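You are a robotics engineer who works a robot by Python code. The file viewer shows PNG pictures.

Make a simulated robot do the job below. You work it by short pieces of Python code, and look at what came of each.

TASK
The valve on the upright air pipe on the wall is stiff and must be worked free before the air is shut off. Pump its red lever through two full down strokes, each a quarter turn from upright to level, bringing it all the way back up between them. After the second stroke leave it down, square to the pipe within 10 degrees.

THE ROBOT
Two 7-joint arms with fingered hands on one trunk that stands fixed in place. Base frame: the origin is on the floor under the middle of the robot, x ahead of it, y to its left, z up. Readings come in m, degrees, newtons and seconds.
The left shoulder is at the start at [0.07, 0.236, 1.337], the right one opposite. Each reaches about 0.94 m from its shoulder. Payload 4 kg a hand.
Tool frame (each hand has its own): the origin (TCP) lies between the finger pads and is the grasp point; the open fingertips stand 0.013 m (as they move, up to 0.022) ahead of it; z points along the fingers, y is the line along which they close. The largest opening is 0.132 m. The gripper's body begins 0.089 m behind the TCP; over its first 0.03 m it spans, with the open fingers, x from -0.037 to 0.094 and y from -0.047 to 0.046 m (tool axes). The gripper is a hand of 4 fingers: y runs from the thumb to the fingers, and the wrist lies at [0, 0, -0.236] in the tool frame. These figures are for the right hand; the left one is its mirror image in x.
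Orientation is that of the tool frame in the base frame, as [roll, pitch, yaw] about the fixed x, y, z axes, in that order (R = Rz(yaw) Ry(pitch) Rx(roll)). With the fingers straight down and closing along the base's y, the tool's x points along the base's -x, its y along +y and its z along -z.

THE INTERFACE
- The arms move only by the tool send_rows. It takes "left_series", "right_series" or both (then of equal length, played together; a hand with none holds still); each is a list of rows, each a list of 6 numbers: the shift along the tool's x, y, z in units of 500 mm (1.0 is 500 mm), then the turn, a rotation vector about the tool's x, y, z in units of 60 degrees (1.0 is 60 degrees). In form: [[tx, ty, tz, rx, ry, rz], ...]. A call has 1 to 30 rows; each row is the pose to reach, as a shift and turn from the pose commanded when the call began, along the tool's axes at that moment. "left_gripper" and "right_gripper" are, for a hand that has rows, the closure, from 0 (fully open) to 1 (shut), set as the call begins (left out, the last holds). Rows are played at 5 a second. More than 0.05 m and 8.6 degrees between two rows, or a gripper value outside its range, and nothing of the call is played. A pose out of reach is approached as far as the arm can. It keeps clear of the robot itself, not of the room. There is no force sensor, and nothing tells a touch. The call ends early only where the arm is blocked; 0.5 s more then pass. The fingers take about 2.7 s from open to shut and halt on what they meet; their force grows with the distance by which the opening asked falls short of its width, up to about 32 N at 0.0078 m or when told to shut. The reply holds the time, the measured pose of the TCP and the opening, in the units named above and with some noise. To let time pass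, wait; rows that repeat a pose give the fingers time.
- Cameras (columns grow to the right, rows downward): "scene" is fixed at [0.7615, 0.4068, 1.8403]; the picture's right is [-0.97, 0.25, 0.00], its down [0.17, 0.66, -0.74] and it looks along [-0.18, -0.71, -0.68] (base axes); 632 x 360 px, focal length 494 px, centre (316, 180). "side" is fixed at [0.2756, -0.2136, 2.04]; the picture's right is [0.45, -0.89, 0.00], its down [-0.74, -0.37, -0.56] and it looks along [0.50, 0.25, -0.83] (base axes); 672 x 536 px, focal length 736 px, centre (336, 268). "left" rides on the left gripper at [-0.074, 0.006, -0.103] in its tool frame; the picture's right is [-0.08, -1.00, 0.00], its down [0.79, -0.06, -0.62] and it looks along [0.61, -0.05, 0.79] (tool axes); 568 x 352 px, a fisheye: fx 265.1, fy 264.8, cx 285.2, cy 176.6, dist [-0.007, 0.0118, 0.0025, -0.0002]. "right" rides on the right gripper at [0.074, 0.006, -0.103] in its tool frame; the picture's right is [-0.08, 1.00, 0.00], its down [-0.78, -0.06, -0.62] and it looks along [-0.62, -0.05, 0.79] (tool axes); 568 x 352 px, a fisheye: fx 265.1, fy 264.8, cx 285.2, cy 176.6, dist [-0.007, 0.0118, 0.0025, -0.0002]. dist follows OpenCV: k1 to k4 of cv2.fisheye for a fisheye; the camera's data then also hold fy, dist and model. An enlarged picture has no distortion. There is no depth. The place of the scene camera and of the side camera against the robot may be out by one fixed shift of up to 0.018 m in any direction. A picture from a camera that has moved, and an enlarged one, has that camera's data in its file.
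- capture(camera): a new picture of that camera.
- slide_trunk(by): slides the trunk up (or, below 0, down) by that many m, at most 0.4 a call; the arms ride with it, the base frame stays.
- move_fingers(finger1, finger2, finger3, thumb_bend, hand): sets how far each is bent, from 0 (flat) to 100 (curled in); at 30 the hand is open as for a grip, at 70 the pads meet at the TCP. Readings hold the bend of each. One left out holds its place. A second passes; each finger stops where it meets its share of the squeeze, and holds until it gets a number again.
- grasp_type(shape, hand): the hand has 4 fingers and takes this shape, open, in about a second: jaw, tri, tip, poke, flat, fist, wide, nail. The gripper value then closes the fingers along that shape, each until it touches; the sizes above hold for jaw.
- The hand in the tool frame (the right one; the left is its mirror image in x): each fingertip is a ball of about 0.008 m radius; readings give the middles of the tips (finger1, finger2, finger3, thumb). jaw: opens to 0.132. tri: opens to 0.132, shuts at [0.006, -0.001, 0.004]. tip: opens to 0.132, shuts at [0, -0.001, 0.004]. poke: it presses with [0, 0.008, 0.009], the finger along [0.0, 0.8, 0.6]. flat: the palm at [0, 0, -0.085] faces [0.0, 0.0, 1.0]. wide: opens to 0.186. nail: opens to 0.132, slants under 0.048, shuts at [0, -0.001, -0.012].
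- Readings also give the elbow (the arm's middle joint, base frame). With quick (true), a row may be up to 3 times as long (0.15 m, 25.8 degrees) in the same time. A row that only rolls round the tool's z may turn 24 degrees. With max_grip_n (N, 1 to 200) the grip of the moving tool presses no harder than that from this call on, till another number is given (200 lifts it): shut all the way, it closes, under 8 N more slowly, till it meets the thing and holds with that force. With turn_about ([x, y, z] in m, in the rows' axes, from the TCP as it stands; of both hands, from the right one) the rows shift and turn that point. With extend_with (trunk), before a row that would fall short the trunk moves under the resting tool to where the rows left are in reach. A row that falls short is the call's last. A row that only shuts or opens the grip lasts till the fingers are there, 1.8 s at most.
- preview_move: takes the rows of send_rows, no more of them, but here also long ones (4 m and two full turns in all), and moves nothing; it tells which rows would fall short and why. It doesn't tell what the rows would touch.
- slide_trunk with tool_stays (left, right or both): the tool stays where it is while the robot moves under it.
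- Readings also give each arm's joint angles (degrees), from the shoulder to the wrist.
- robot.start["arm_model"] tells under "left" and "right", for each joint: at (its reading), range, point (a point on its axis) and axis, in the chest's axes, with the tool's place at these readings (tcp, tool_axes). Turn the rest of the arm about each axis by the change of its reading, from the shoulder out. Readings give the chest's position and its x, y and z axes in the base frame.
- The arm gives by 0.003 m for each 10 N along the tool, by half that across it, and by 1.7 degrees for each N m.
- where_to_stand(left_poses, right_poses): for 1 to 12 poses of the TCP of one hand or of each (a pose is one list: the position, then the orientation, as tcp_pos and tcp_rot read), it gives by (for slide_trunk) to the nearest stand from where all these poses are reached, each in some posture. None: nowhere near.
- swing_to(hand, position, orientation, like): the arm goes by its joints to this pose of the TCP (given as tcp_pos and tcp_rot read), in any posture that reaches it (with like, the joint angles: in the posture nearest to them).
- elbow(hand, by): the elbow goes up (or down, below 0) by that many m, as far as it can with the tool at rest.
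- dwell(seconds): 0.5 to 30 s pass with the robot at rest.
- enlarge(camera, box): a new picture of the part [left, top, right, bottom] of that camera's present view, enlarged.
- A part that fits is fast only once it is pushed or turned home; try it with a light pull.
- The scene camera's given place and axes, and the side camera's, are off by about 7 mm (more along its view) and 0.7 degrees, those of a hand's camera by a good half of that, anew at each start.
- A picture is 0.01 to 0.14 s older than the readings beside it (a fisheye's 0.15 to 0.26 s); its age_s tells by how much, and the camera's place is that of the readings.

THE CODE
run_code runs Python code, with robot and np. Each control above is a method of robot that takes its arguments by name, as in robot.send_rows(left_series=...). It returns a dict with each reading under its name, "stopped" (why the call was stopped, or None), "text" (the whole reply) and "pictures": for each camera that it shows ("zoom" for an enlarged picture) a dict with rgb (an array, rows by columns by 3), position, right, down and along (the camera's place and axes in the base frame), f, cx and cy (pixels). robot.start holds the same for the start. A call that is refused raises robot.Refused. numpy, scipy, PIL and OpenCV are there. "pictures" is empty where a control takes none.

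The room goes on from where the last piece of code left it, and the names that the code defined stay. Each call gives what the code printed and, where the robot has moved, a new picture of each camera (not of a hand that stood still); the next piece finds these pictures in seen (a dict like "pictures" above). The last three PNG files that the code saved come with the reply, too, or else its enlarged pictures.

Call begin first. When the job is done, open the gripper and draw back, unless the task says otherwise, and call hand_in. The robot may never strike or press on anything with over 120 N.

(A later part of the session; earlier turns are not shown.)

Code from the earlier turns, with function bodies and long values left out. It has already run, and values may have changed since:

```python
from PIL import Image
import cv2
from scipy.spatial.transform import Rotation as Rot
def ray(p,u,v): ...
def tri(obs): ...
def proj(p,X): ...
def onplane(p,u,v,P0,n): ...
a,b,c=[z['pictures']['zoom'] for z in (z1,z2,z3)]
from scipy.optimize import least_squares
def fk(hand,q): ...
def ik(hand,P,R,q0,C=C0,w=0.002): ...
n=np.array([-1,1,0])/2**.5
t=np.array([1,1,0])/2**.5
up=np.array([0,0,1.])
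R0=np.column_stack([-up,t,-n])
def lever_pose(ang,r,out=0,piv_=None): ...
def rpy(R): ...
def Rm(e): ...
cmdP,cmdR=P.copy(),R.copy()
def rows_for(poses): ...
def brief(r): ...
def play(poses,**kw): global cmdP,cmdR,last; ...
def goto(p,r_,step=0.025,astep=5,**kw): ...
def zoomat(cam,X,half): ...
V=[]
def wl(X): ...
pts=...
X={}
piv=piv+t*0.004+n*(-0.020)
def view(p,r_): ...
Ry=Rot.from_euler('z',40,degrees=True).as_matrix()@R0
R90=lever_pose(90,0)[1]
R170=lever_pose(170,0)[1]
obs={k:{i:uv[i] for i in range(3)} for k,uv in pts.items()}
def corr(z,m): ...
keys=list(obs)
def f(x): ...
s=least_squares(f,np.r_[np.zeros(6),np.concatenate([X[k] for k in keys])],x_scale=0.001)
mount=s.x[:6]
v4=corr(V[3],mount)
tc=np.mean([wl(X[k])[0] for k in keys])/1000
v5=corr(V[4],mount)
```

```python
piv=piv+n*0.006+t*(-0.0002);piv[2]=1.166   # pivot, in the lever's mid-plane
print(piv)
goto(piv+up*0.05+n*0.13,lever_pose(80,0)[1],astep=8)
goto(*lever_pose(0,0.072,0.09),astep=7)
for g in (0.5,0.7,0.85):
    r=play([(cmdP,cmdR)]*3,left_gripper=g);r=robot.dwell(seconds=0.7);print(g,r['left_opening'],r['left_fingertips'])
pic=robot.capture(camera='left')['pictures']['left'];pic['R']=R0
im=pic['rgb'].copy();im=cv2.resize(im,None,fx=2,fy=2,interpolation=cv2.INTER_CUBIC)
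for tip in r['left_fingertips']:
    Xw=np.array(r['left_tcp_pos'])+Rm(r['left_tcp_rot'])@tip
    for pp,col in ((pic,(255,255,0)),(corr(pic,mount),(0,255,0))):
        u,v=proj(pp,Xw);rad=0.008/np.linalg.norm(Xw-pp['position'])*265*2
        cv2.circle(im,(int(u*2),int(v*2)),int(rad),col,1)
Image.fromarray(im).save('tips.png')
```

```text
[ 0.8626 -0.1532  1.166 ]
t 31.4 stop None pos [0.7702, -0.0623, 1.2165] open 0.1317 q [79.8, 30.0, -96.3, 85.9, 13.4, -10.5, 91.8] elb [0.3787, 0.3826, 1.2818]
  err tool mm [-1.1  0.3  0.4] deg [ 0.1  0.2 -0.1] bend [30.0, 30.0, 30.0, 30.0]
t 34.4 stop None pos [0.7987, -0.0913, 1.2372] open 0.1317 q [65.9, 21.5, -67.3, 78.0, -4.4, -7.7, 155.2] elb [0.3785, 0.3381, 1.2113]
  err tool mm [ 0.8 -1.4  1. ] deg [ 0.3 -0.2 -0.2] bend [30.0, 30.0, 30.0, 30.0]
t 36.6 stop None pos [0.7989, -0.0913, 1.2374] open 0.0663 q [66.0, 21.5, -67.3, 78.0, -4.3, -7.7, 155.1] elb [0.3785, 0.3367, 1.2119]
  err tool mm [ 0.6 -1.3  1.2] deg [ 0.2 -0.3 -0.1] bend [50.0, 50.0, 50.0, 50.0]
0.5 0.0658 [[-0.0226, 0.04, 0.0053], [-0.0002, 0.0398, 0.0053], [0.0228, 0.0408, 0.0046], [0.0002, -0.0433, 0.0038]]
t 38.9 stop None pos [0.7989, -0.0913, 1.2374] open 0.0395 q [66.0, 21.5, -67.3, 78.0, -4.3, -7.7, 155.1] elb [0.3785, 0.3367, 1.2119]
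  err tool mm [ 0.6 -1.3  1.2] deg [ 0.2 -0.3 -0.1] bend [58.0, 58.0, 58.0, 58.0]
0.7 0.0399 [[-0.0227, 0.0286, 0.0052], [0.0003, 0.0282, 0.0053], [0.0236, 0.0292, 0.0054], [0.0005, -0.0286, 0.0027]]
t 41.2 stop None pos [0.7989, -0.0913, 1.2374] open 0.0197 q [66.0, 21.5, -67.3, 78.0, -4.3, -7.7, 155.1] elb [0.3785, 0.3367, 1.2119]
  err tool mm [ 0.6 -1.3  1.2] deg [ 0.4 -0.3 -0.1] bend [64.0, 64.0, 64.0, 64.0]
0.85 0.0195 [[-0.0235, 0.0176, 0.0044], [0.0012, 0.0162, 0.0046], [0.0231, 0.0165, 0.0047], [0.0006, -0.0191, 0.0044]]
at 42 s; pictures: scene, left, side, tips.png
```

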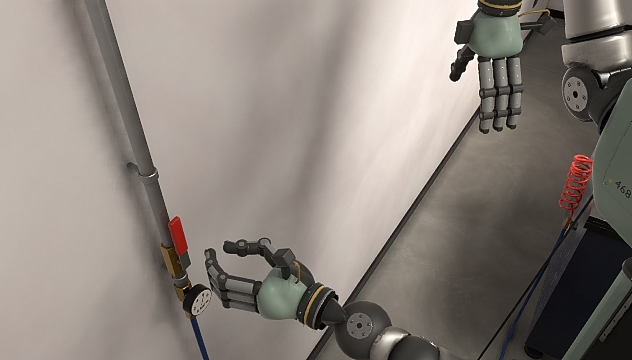

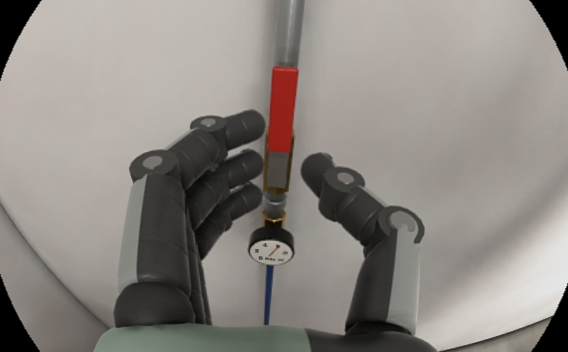

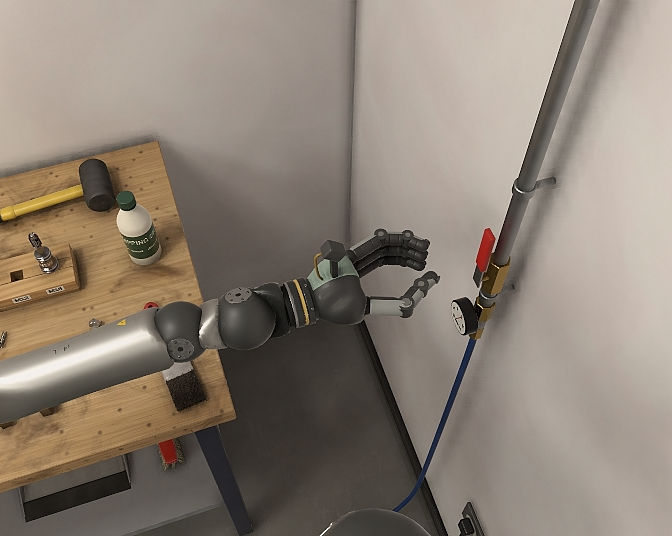

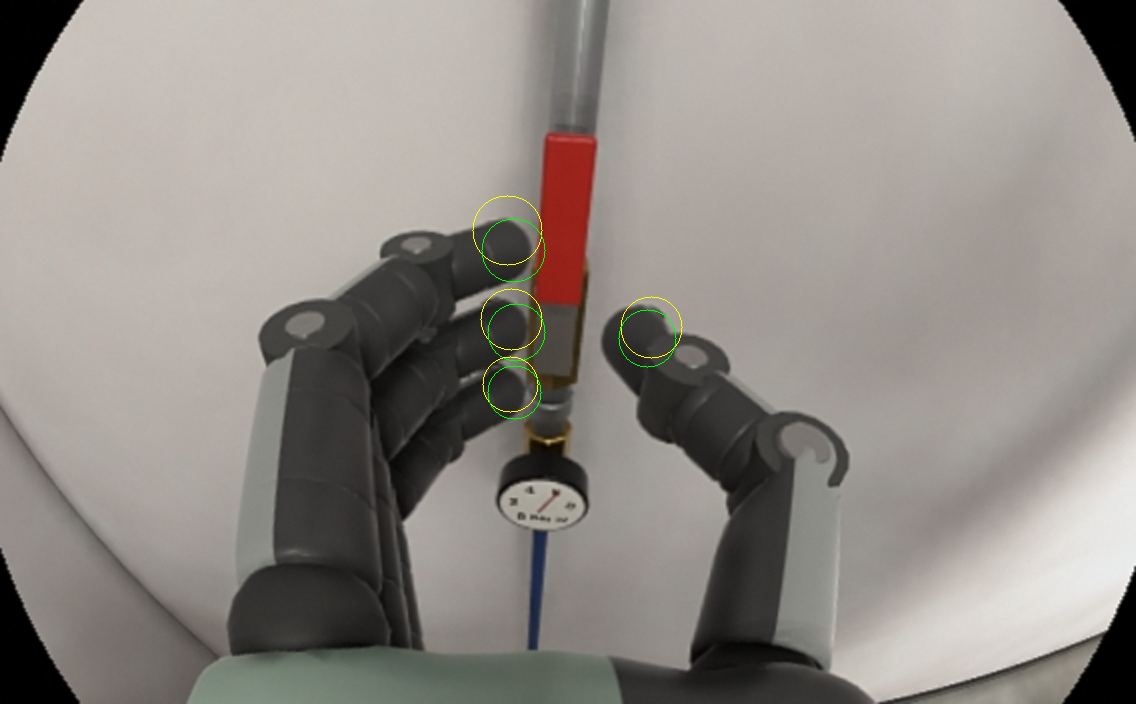

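```python
play([(cmdP,cmdR)]*3,left_gripper=0.58)
goto(*lever_pose(0,0.072,0.03),step=0.015)
goto(*lever_pose(0,0.072,0.003),step=0.007)
r=robot.dwell(seconds=0.5);brief(r)
zs=zoomat('scene',piv+up*0.05,55);zd=zoomat('side',piv+up*0.05,70);zl=zoomat('left',piv+up*0.06,110)
```

```text
t 43.5 stop None pos [0.7989, -0.0913, 1.2374] open 0.0542 q [66.0, 21.5, -67.3, 78.0, -4.3, -7.7, 155.1] elb [0.3785, 0.3367, 1.2119]
  err tool mm [ 0.6 -1.3  1.2] deg [ 0.2 -0.2 -0.1] bend [54.0, 54.0, 54.0, 54.0]
t 44.9 stop None pos [0.8397, -0.1334, 1.2394] open 0.0543 q [67.7, 9.8, -63.8, 60.8, -6.5, -2.3, 150.1] elb [0.3957, 0.2659, 1.2175]
  err tool mm [-1.4 -2.2 -0.2] deg [ 0.3 -0.3 -0.1] bend [54.0, 54.0, 54.0, 54.0]
t 46.3 stop None pos [0.8602, -0.152, 1.2387] open 0.0543 q [70.0, 3.9, -63.7, 50.5, -6.4, 1.6, 148.9] elb [0.4011, 0.2315, 1.234]
  err tool mm [-0.7 -0.8  0.5] deg [ 0.2 -0.3 -0.1] bend [54.0, 54.0, 54.0, 54.0]
t 46.8 stop None pos [0.8615, -0.1532, 1.2376] open 0.0543 q [70.1, 3.7, -63.7, 50.2, -6.4, 1.8, 148.9] elb [0.4028, 0.2315, 1.2322]
  err tool mm [ 0.4 -0.8  2.2] deg [ 0.3 -0.3 -0.1] bend [54.0, 54.0, 54.0, 54.0]
at 47 s; pictures: scene, left, side, 056_zoom.png, 058_zoom.png, 060_zoom.png
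```

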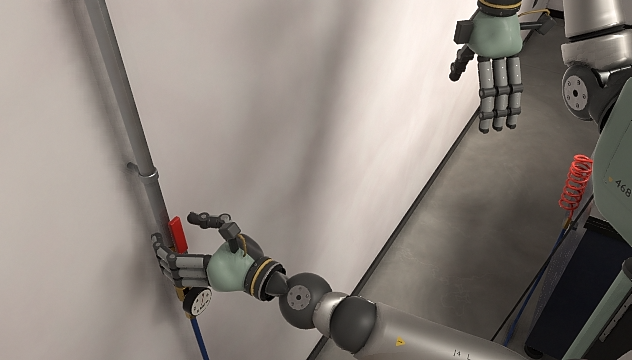

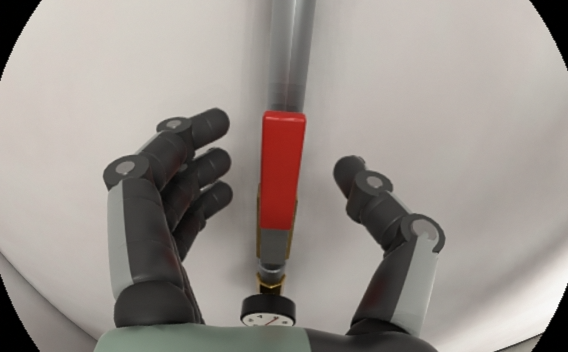

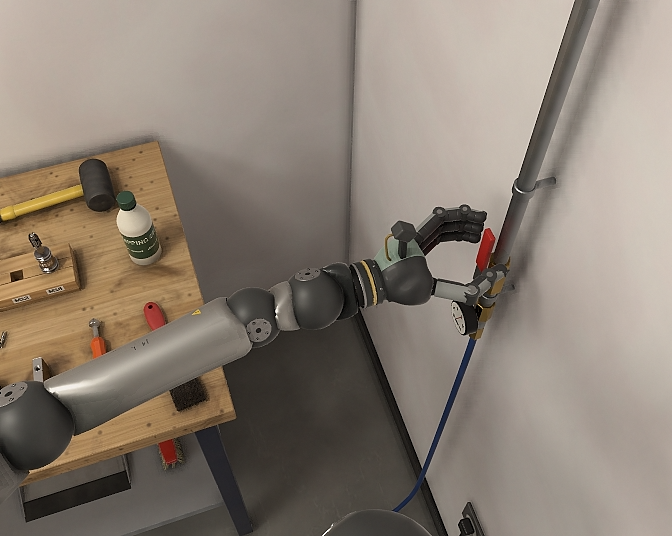

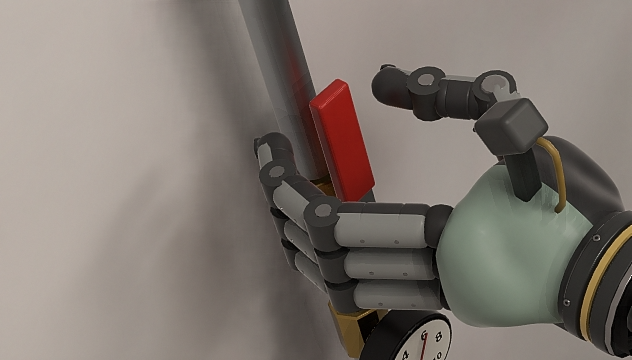

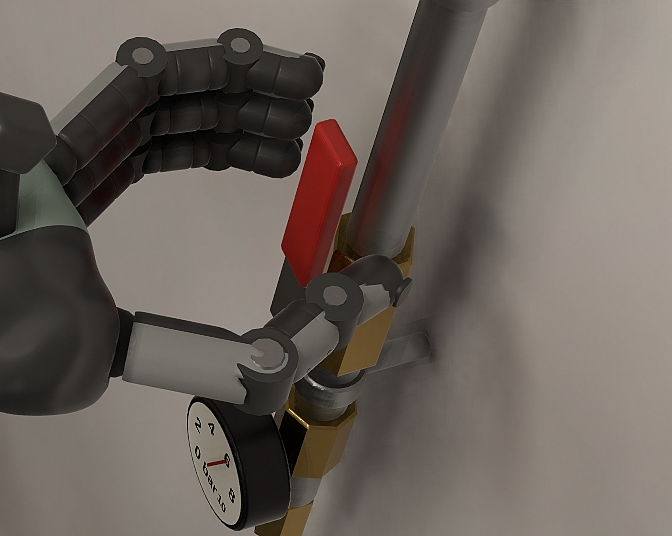

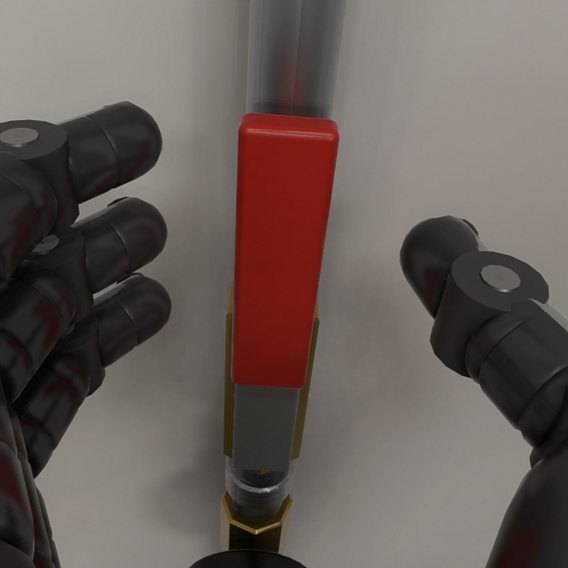

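```python
play([lever_pose(0,0.072,0.004)]*8,left_gripper=1.0)
r=robot.dwell(seconds=1.0);brief(r);print(r['left_fingertips'])
zs=zoomat('scene',piv+up*0.05,55);zd=zoomat('side',piv+up*0.05,70);zl=zoomat('left',piv+up*0.06,110)
```

```text
t 49.5 stop None pos [0.8605, -0.1513, 1.2374] open 0.0167 q [69.8, 4.2, -63.6, 51.0, -6.4, 1.4, 148.9] elb [0.4024, 0.2335, 1.2303]
  err tool mm [ 0.6 -0.1  1.2] deg [ 0.  -0.2 -0.1] bend [66.0, 66.0, 65.0, 65.0]
t 50.5 stop None pos [0.8604, -0.1512, 1.2374] open 0.0167 q [69.8, 4.1, -63.6, 51.0, -6.4, 1.4, 148.9] elb [0.4024, 0.2335, 1.2303]
  err tool mm [ 0.6 -0.1  1. ] deg [ 0.1 -0.3 -0.1] bend [66.0, 66.0, 65.0, 65.0]
[[-0.0226, 0.0162, 0.0041], [0.0002, 0.0156, 0.0047], [0.0232, 0.015, 0.0053], [0.0002, -0.0162, 0.0024]]
at 50 s; pictures: scene, left, side, 065_zoom.png, 067_zoom.png, 069_zoom.png
```

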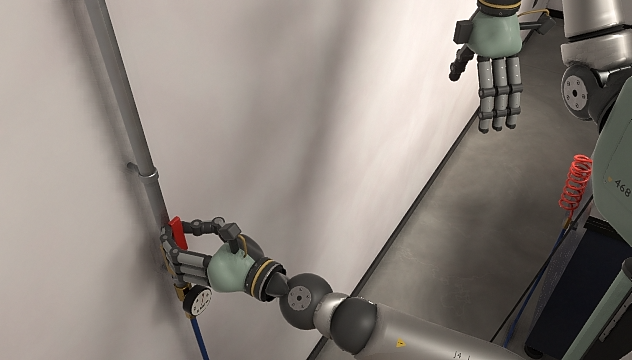

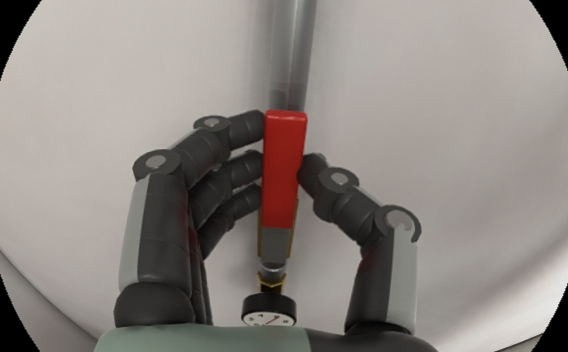

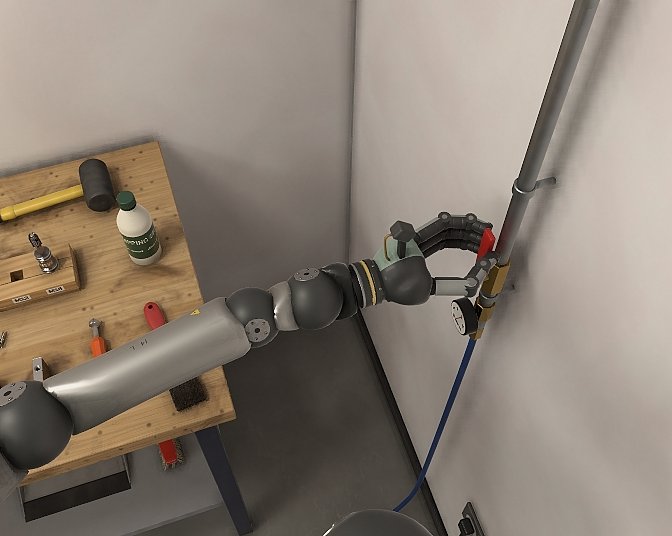

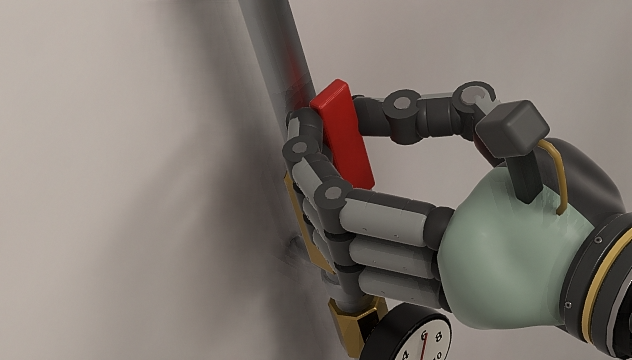

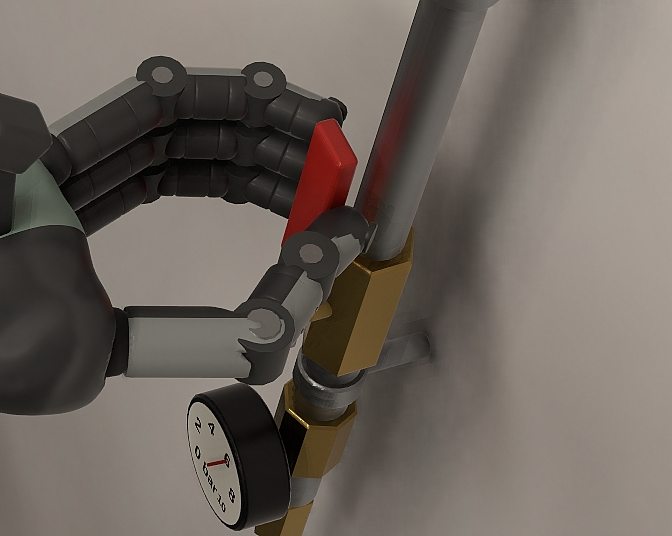

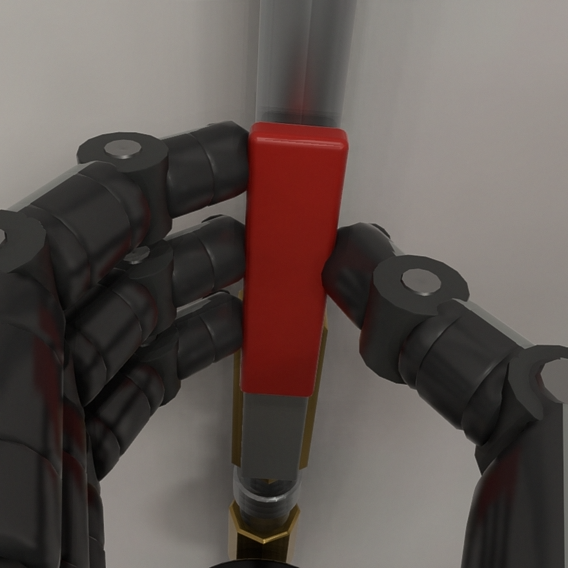

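```python
RG,OUT=0.072,0.004
def lever_angle(cam='left'):
    # angle of the red grip in the lever's plane, clockwise from upright
    Xc=piv+(lever_pose(cur,0.066)[0]-piv)
    if cam=='left':
        z=zoomat('left',Xc,100);z['R']=cmdR;z=corr(z,mount)
    else: z=zoomat(cam,Xc,55)
    im=z['rgb'].astype(float)
    m=((im[...,0]>1.9*im[...,1])&(im[...,0]>1.9*im[...,2])&(im[...,0]>70)).astype(np.uint8)
    k,lab,st,_=cv2.connectedComponentsWithStats(m);j=1+np.argmax(st[1:,4])
    cnt=max(cv2.findContours((lab==j).astype(np.uint8),cv2.RETR_EXTERNAL,cv2.CHAIN_APPROX_NONE)[0],key=len)[:,0]
    W=np.array([wl(onplane(z,u,v,piv+n*0.003,n)) for u,v in cnt]);xy=np.c_[-W[:,0],W[:,2]].astype(np.float32)
    (cx,cy),(w,h),an=cv2.minAreaRect(xy)
    an=np.radians(an if w>h else an+90);d=np.array([np.cos(an),np.sin(an)])
    if d@[cx,cy]<0:d=-d
    print(cam,'lever angle %.1f'%np.degrees(np.arctan2(d[0],d[1])),'centre (right,up) mm %.1f %.1f'%(cx,cy),'polar %.1f r %.1f'%(np.degrees(np.arctan2(cx,cy)),np.hypot(cx,cy)),'size %.1f %.1f'%(max(w,h),min(w,h)))
    return z
def turn(to,step=2.0):
    global cur
    N=int(np.ceil(abs(to-cur)/step))
    r=play([lever_pose(a_,RG,OUT) for a_ in np.linspace(cur,to,N+1)[1:]]);cur=to
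    print(r['left_fingertips']);return r
cur=0
lever_angle()
turn(8,1.5)
r=robot.dwell(seconds=0.5);brief(r)
lever_angle();zs=zoomat('scene',piv+up*0.05,55);zd=zoomat('side',piv+up*0.05,70)
```

```text
left lever angle -0.2 centre (right,up) mm -1.3 65.6 polar -1.1 r 65.7 size 78.1 19.7
t 52.1 stop None pos [0.8553, -0.157, 1.238] open 0.0163 q [70.3, 4.9, -66.3, 53.3, -4.8, -0.6, 143.5] elb [0.4012, 0.2358, 1.2327]
  err tool mm [-0.4  2.3  1.5] deg [-0.2  0.  -0.3] bend [65.0, 65.0, 66.0, 65.0]
[[-0.0226, 0.0162, 0.0041], [0.0002, 0.0156, 0.0047], [0.0233, 0.0151, 0.0046], [0.0002, -0.0162, 0.0024]]
t 52.6 stop None pos [0.8551, -0.1571, 1.238] open 0.0165 q [70.2, 4.9, -66.3, 53.4, -4.6, -0.7, 143.4] elb [0.4012, 0.2358, 1.2327]
  err tool mm [-0.4  2.1  1.5] deg [-0.1 -0.1 -0.3] bend [65.0, 65.0, 66.0, 65.0]
left lever angle 5.9 centre (right,up) mm 3.7 66.0 polar 3.2 r 66.1 size 77.8 19.7
at 53 s; pictures: scene, left, side, 076_zoom.png, 078_zoom.png, 080_zoom.png
```

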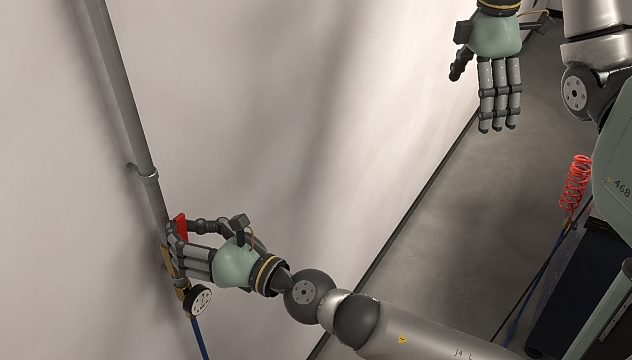

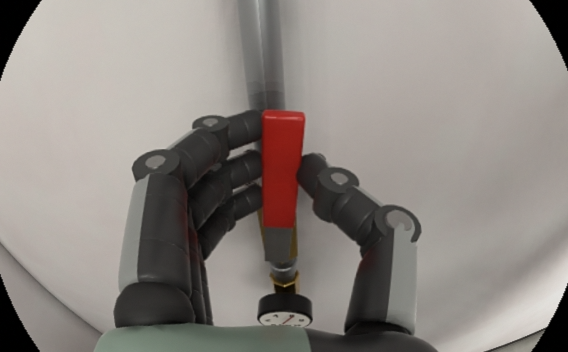

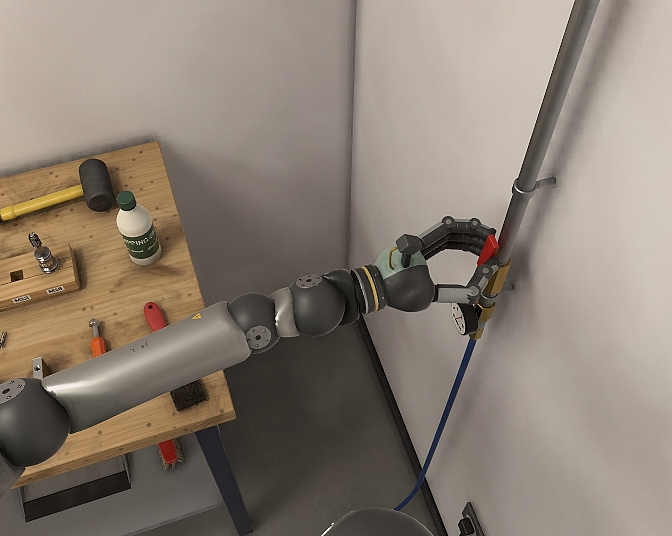

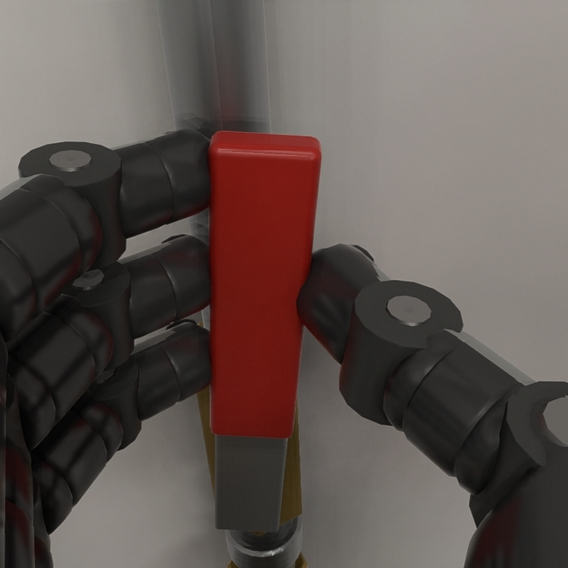

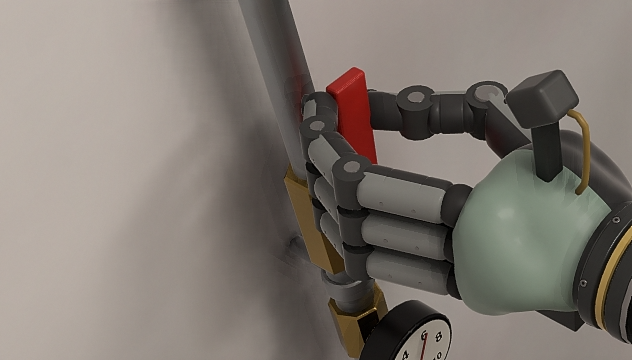

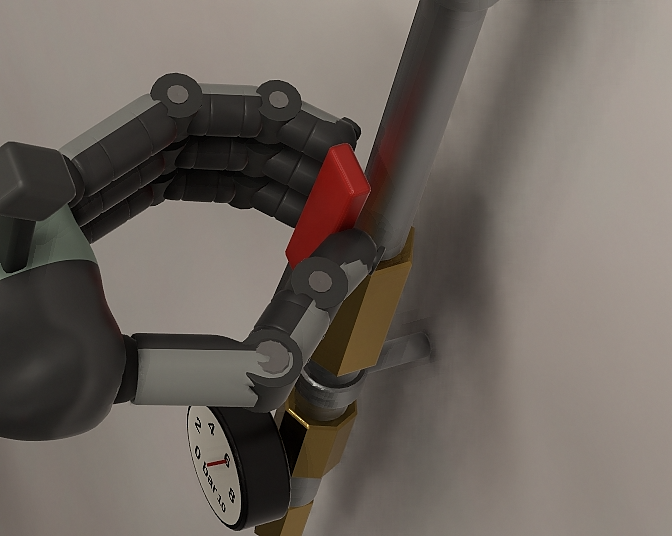

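```python
turn(28,2.5)
turn(50,2.5)
r=robot.dwell(seconds=0.5);brief(r)
lever_angle();zs=zoomat('scene',piv+up*0.03-t*0.03,55);zd=zoomat('side',piv+up*0.03-t*0.03,70)
```

```text
t 54.6 stop None pos [0.8375, -0.1724, 1.2309] open 0.0163 q [72.5, 6.1, -75.8, 56.8, 1.3, -3.3, 131.1] elb [0.404, 0.2444, 1.2381]
  err tool mm [-0.   2.8 -0.2] deg [-0.2 -0.1 -0.6] bend [65.0, 65.0, 66.0, 65.0]
[[-0.0233, 0.0173, 0.005], [0.0002, 0.0156, 0.0047], [0.0233, 0.0151, 0.0046], [0.0002, -0.0162, 0.0024]]
t 56.7 stop None pos [0.8224, -0.1878, 1.2143] open 0.0163 q [74.2, 6.0, -84.2, 58.6, 6.9, -6.2, 115.0] elb [0.4067, 0.2397, 1.247]
  err tool mm [0.5 3.  0. ] deg [-0.2  0.2 -0.7] bend [65.0, 66.0, 66.0, 65.0]
[[-0.0233, 0.0173, 0.005], [0.0002, 0.0156, 0.0047], [0.0233, 0.0151, 0.0046], [0.0002, -0.0162, 0.0024]]
t 57.2 stop None pos [0.8222, -0.1881, 1.2139] open 0.0163 q [75.0, 6.1, -85.7, 58.7, 7.5, -6.4, 116.4] elb [0.4068, 0.2411, 1.2474]
  err tool mm [0.4 2.5 0.1] deg [-0.2  0.1 -0.7] bend [65.0, 66.0, 66.0, 65.0]
left lever angle 46.8 centre (right,up) mm 46.8 46.8 polar 45.0 r 66.2 size 77.1 19.7
at 57 s; pictures: scene, left, side, 086_zoom.png, 088_zoom.png, 090_zoom.png
```

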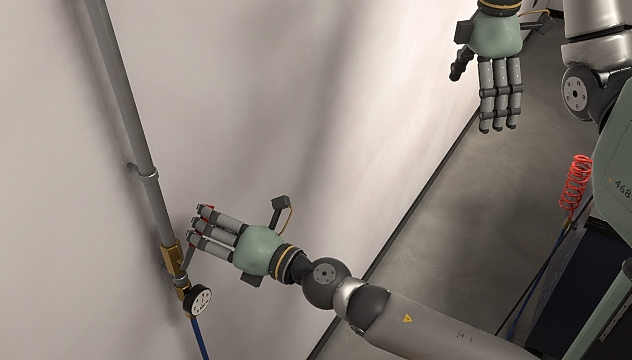

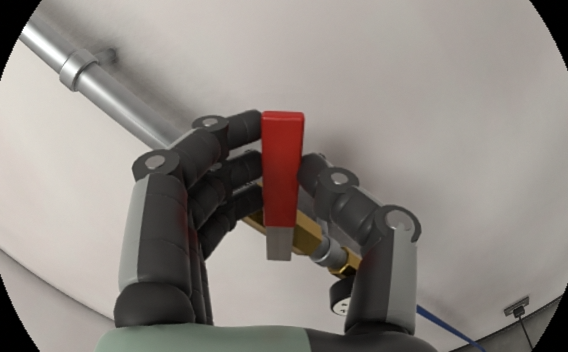

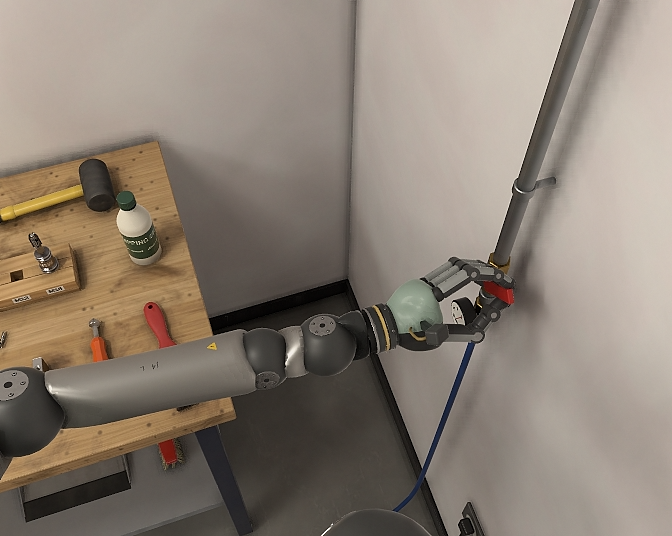

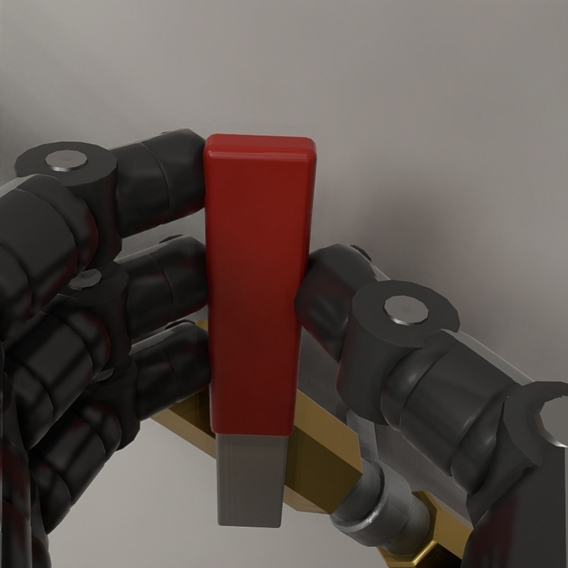

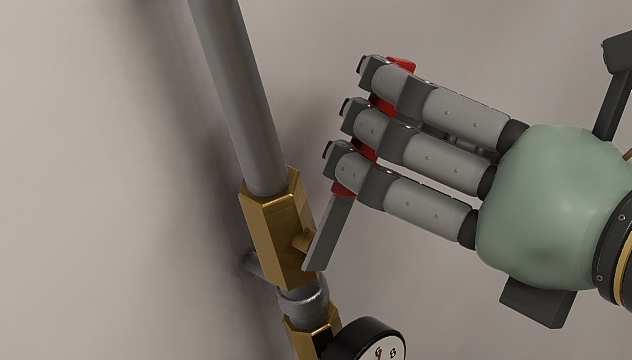

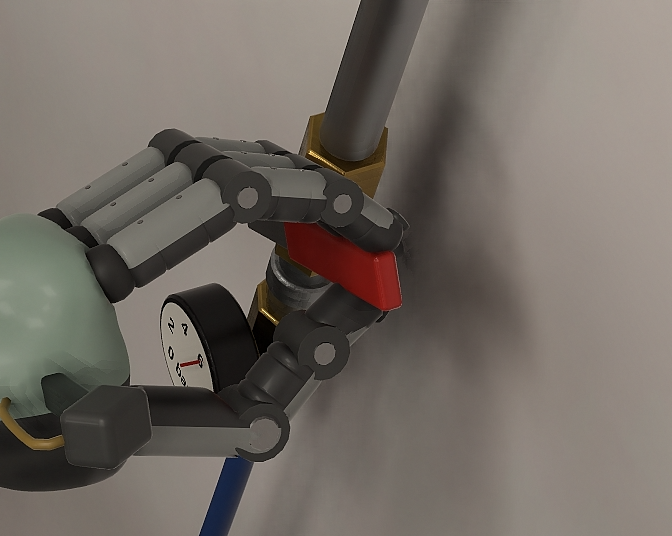

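```python
turn(80,2.5)
turn(90,1.5)
r=robot.dwell(seconds=0.5);brief(r)
lever_angle()
turn(93,1.0)
r=robot.dwell(seconds=0.5);brief(r)
lever_angle();zs=zoomat('scene',piv-t*0.04,55);zd=zoomat('side',piv-t*0.04,70)
```

```text
t 59.9 stop None pos [0.8091, -0.2007, 1.1814] open 0.0167 q [77.9, 4.4, -99.4, 57.4, 16.3, -8.1, 95.8] elb [0.4097, 0.2305, 1.2567]
  err tool mm [-1.   2.8 -0.2] deg [-0.3 -0.2 -0.7] bend [65.0, 66.0, 66.0, 65.0]
[[-0.0231, 0.0164, 0.005], [0.0007, 0.015, 0.0051], [0.0232, 0.0152, 0.0054], [0.0002, -0.0162, 0.0024]]
t 61.8 stop None pos [0.8075, -0.2025, 1.1695] open 0.0164 q [78.2, 3.3, -103.2, 55.6, 18.8, -8.2, 88.5] elb [0.4096, 0.2254, 1.2562]
  err tool mm [-1.8  3.5 -0.1] deg [-0.4 -0.1 -0.7] bend [65.0, 66.0, 66.0, 65.0]
[[-0.0231, 0.0164, 0.005], [0.0007, 0.015, 0.0051], [0.0232, 0.0152, 0.0054], [0.0002, -0.0162, 0.0024]]
t 62.3 stop None pos [0.8075, -0.2026, 1.1695] open 0.0164 q [78.2, 3.3, -103.2, 55.6, 18.9, -8.2, 88.4] elb [0.4096, 0.2254, 1.2562]
  err tool mm [-1.9  3.5 -0. ] deg [-0.4 -0.1 -0.7] bend [65.0, 66.0, 66.0, 65.0]
left lever angle 88.0 centre (right,up) mm 90.8 5.9 polar 86.3 r 91.0 size 32.8 19.8
t 63.2 stop None pos [0.8077, -0.2009, 1.1647] open 0.0163 q [78.3, 3.0, -104.4, 55.2, 19.6, -8.2, 86.0] elb [0.4091, 0.2221, 1.2583]
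  err tool mm [-0.5  2.5 -1.1] deg [-0.4 -0.2 -0.4] bend [65.0, 66.0, 66.0, 65.0]
[[-0.0231, 0.0164, 0.005], [0.0007, 0.015, 0.0051], [0.0232, 0.0152, 0.0054], [0.0002, -0.0162, 0.0024]]
t 63.7 stop None pos [0.8077, -0.201, 1.1647] open 0.0163 q [78.3, 3.0, -104.5, 55.1, 19.6, -8.2, 86.0] elb [0.4091, 0.2221, 1.2583]
  err tool mm [-0.6  2.5 -1. ] deg [-0.4 -0.2 -0.4] bend [65.0, 66.0, 67.0, 65.0]
left lever angle 90.0 centre (right,up) mm 90.6 1.4 polar 89.1 r 90.7 size 30.1 19.4
at 64 s; pictures: scene, left, side, 100_zoom.png, 102_zoom.png, 104_zoom.png
```

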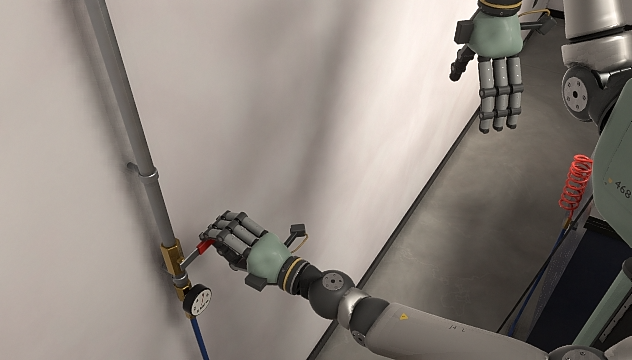

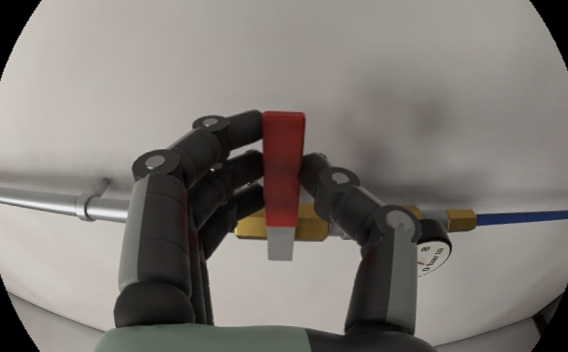

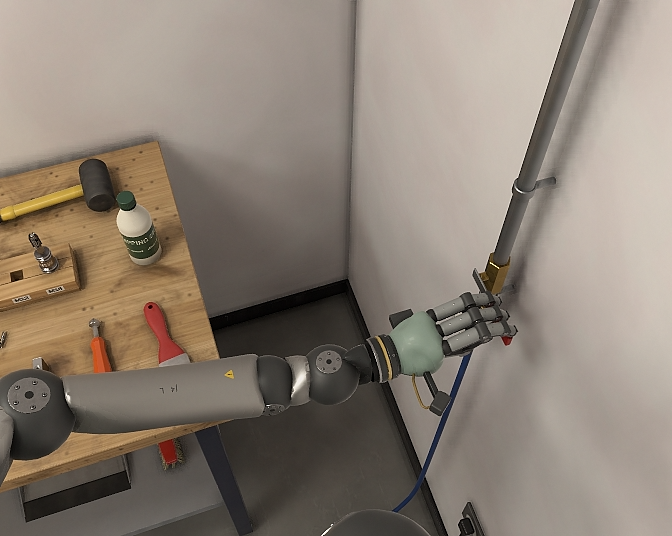

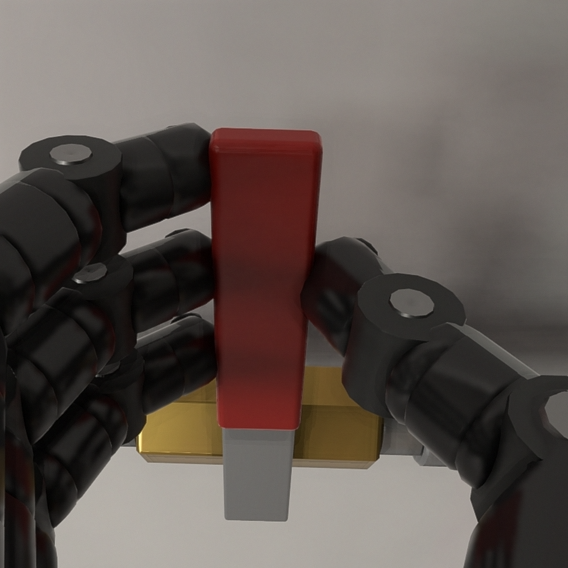

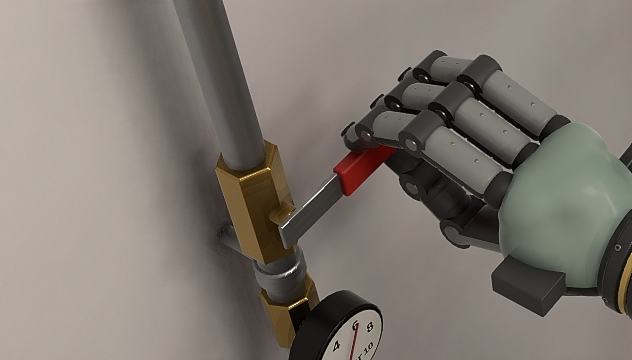

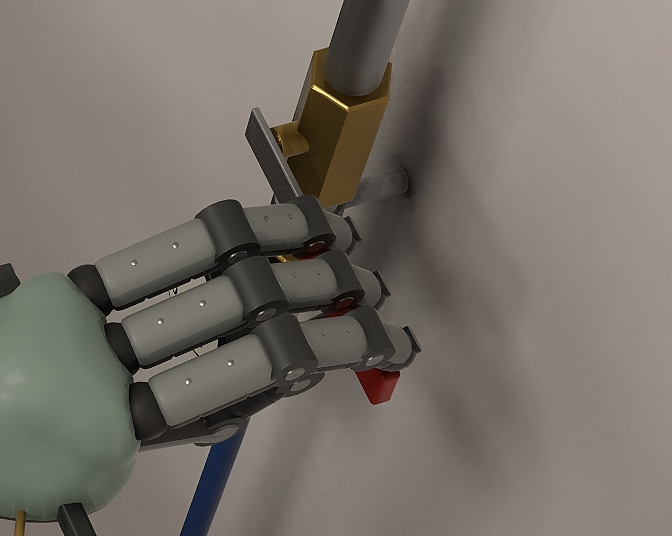

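```python
turn(94,1.0)
r=robot.dwell(seconds=0.5);brief(r)
turn(84,1.5)
turn(45,2.5)
r=robot.dwell(seconds=0.5);brief(r)
lever_angle();zs=zoomat('scene',piv+up*0.03-t*0.03,55);zd=zoomat('side',piv+up*0.03-t*0.03,70)
```

```text
t 64.2 stop None pos [0.8076, -0.2009, 1.1643] open 0.0163 q [78.2, 3.0, -104.7, 55.0, 20.1, -8.1, 85.3] elb [0.4089, 0.2227, 1.2535]
  err tool mm [-0.5  3.4 -1.2] deg [-0.5 -0.1 -0.6] bend [65.0, 66.0, 67.0, 65.0]
[[-0.0231, 0.0164, 0.005], [0.0007, 0.015, 0.0051], [0.0232, 0.0152, 0.0054], [0.0002, -0.0162, 0.0024]]
t 64.7 stop None pos [0.8076, -0.2009, 1.1643] open 0.0163 q [78.2, 3.0, -104.7, 55.0, 20.1, -8.1, 85.3] elb [0.4089, 0.2227, 1.2535]
  err tool mm [-0.5  3.4 -1.2] deg [-0.5 -0.1 -0.6] bend [65.0, 66.0, 67.0, 65.0]
t 67.0 stop None pos [0.8091, -0.2019, 1.1728] open 0.0158 q [78.5, 4.1, -101.6, 57.2, 16.8, -8.8, 92.6] elb [0.4096, 0.2323, 1.2565]
  err tool mm [-0.6 -0.8  0.6] deg [0.4 0.  0.2] bend [67.0, 67.0, 67.0, 65.0]
[[-0.0232, 0.0131, 0.0041], [-0.0003, 0.0144, 0.0044], [0.0232, 0.0152, 0.0054], [0.0003, -0.0177, 0.0033]]
t 70.5 stop None pos [0.8237, -0.187, 1.217] open 0.0153 q [74.3, 6.3, -83.1, 58.7, 5.3, -5.4, 118.8] elb [0.4052, 0.2434, 1.2482]
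  err tool mm [-0.4 -0.3  0.4] deg [0.4 0.1 0.1] bend [67.0, 67.0, 67.0, 65.0]
[[-0.0232, 0.0131, 0.0041], [0.0001, 0.0145, 0.0052], [0.0232, 0.0152, 0.0054], [0.0003, -0.0177, 0.0033]]
t 71.0 stop None pos [0.8237, -0.187, 1.2171] open 0.0153 q [74.3, 6.4, -83.1, 58.7, 5.3, -5.4, 118.8] elb [0.4052, 0.2434, 1.2482]
  err tool mm [-0.5 -0.2  0.4] deg [0.4 0.  0.1] bend [67.0, 67.0, 67.0, 65.0]
left lever angle 45.6 centre (right,up) mm 46.9 47.9 polar 44.4 r 67.0 size 77.0 19.7
at 71 s; pictures: scene, left, side, 112_zoom.png, 114_zoom.png, 116_zoom.png
```

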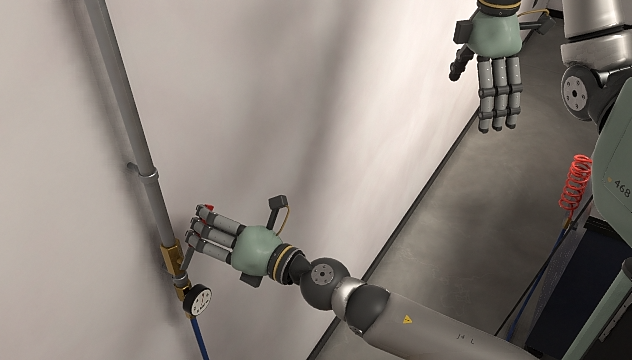

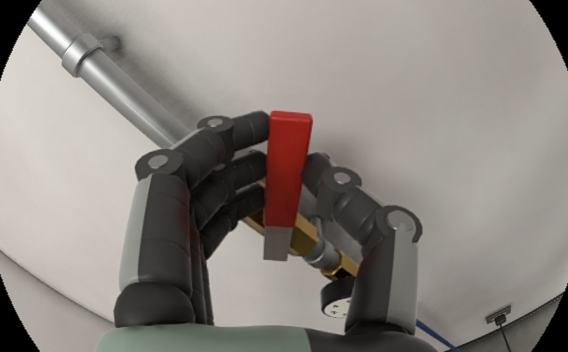

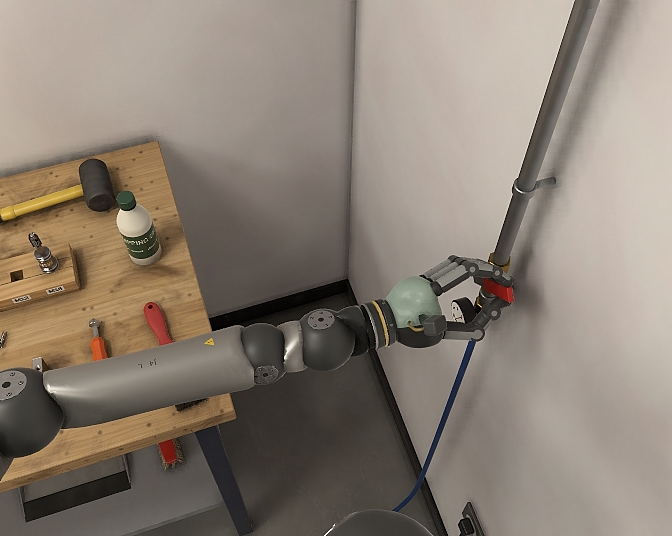

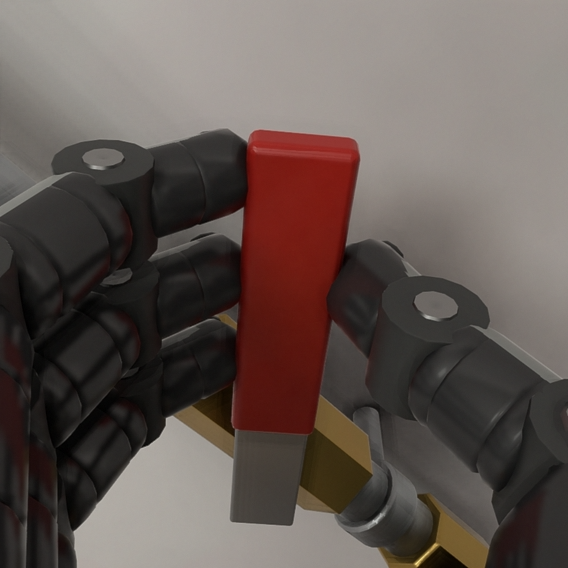

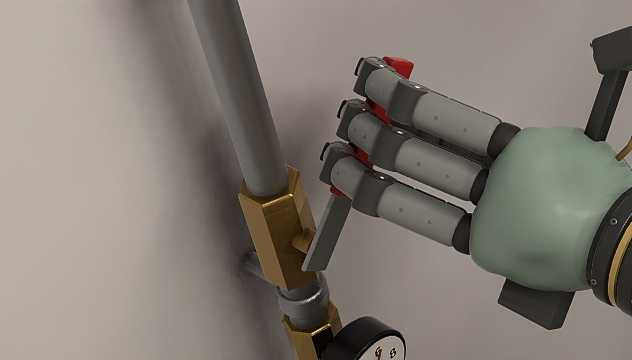

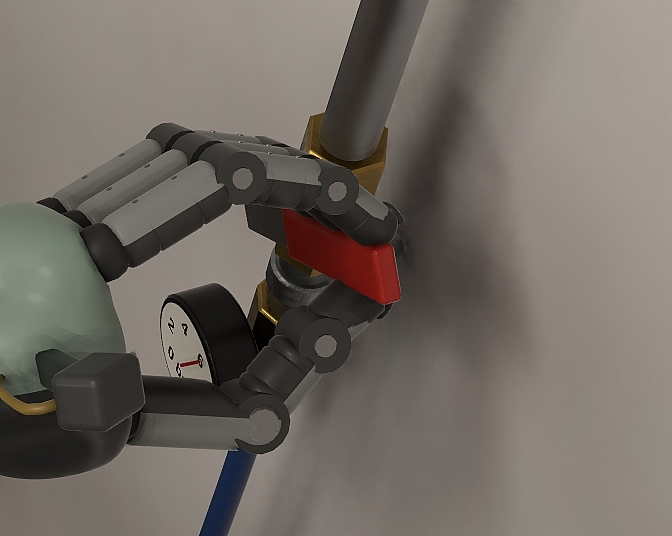

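```python
turn(10,2.5)
turn(0,1.5)
r=robot.dwell(seconds=0.5);brief(r)
lever_angle()
turn(-2.5,1.0)
r=robot.dwell(seconds=0.5);brief(r)
lever_angle()
z1b=robot.enlarge(camera='scene',box=[130,200,250,330])['pictures']['zoom']
z2b=robot.enlarge(camera='side',box=[430,210,540,350])['pictures']['zoom']
def redtop(z):
    im=z['rgb'].astype(float);m=(im[...,0]>1.9*im[...,1])&(im[...,0]>1.9*im[...,2])&(im[...,0]>70)
    k,lab,st,_=cv2.connectedComponentsWithStats(m.astype(np.uint8));j=1+np.argmax(st[1:,4]);ys,xs=np.nonzero(lab==j)
    s_=ys<ys.min()+15;return xs[s_].mean().round(1),ys.min()
print('scene tip start/now',redtop(a),redtop(z1b),'side',redtop(b),redtop(z2b))
```

```text
t 74.4 stop None pos [0.8499, -0.1594, 1.2372] open 0.0152 q [70.6, 5.2, -67.4, 53.9, -4.6, -0.8, 141.9] elb [0.4012, 0.2374, 1.2351]
  err tool mm [-0.4 -0.8 -0.6] deg [0.3 0.2 0.3] bend [67.0, 67.0, 66.0, 65.0]
[[-0.0232, 0.0131, 0.0041], [0.0001, 0.0145, 0.0052], [0.0232, 0.0152, 0.0054], [-0.0001, -0.0171, 0.0037]]
t 76.3 stop None pos [0.8593, -0.153, 1.2384] open 0.0153 q [69.6, 4.1, -62.6, 51.5, -7.4, 0.4, 147.8] elb [0.4033, 0.2323, 1.2306]
  err tool mm [-0.4 -2.2  1.5] deg [0.  0.3 0.3] bend [67.0, 67.0, 66.0, 65.0]
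[[-0.0232, 0.0131, 0.0041], [0.0001, 0.0145, 0.0052], [0.0228, 0.0152, 0.0042], [-0.0001, -0.0171, 0.0037]]
t 76.8 stop None pos [0.8594, -0.1529, 1.2384] open 0.0158 q [69.6, 4.1, -62.6, 51.5, -7.3, 0.4, 147.8] elb [0.4033, 0.2323, 1.2306]
  err tool mm [-0.4 -2.   1.5] deg [-0.1  0.3  0.4] bend [67.0, 66.0, 66.0, 65.0]
left lever angle 1.7 centre (right,up) mm -0.2 68.2 polar -0.1 r 68.2 size 77.2 19.6
t 77.7 stop None pos [0.8611, -0.1507, 1.2378] open 0.0158 q [70.3, 4.3, -64.0, 50.7, -6.7, 1.5, 151.5] elb [0.4023, 0.2323, 1.2331]
  err tool mm [ 0.2 -2.4  1.2] deg [0.2 0.1 0.4] bend [67.0, 66.0, 66.0, 65.0]
[[-0.0235, 0.0133, 0.0061], [0.0001, 0.0145, 0.0052], [0.0228, 0.0152, 0.0042], [-0.0001, -0.0171, 0.0037]]
t 78.2 stop None pos [0.8611, -0.1507, 1.2378] open 0.0158 q [70.3, 4.3, -64.0, 50.6, -6.7, 1.5, 151.5] elb [0.4023, 0.2323, 1.2331]
  err tool mm [ 0.2 -2.4  1.2] deg [0.1 0.1 0.5] bend [67.0, 66.0, 66.0, 65.0]
left lever angle -0.2 centre (right,up) mm -2.8 67.1 polar -2.4 r 67.2 size 77.9 19.6
scene tip start/now (np.float64(277.3), np.int64(45)) (np.float64(277.4), np.int64(45)) side (np.float64(346.4), np.int64(69)) (np.float64(346.3), np.int64(69))
at 78 s; pictures: scene, left, side, 126_zoom.png, 127_zoom.png, 128_zoom.png
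```

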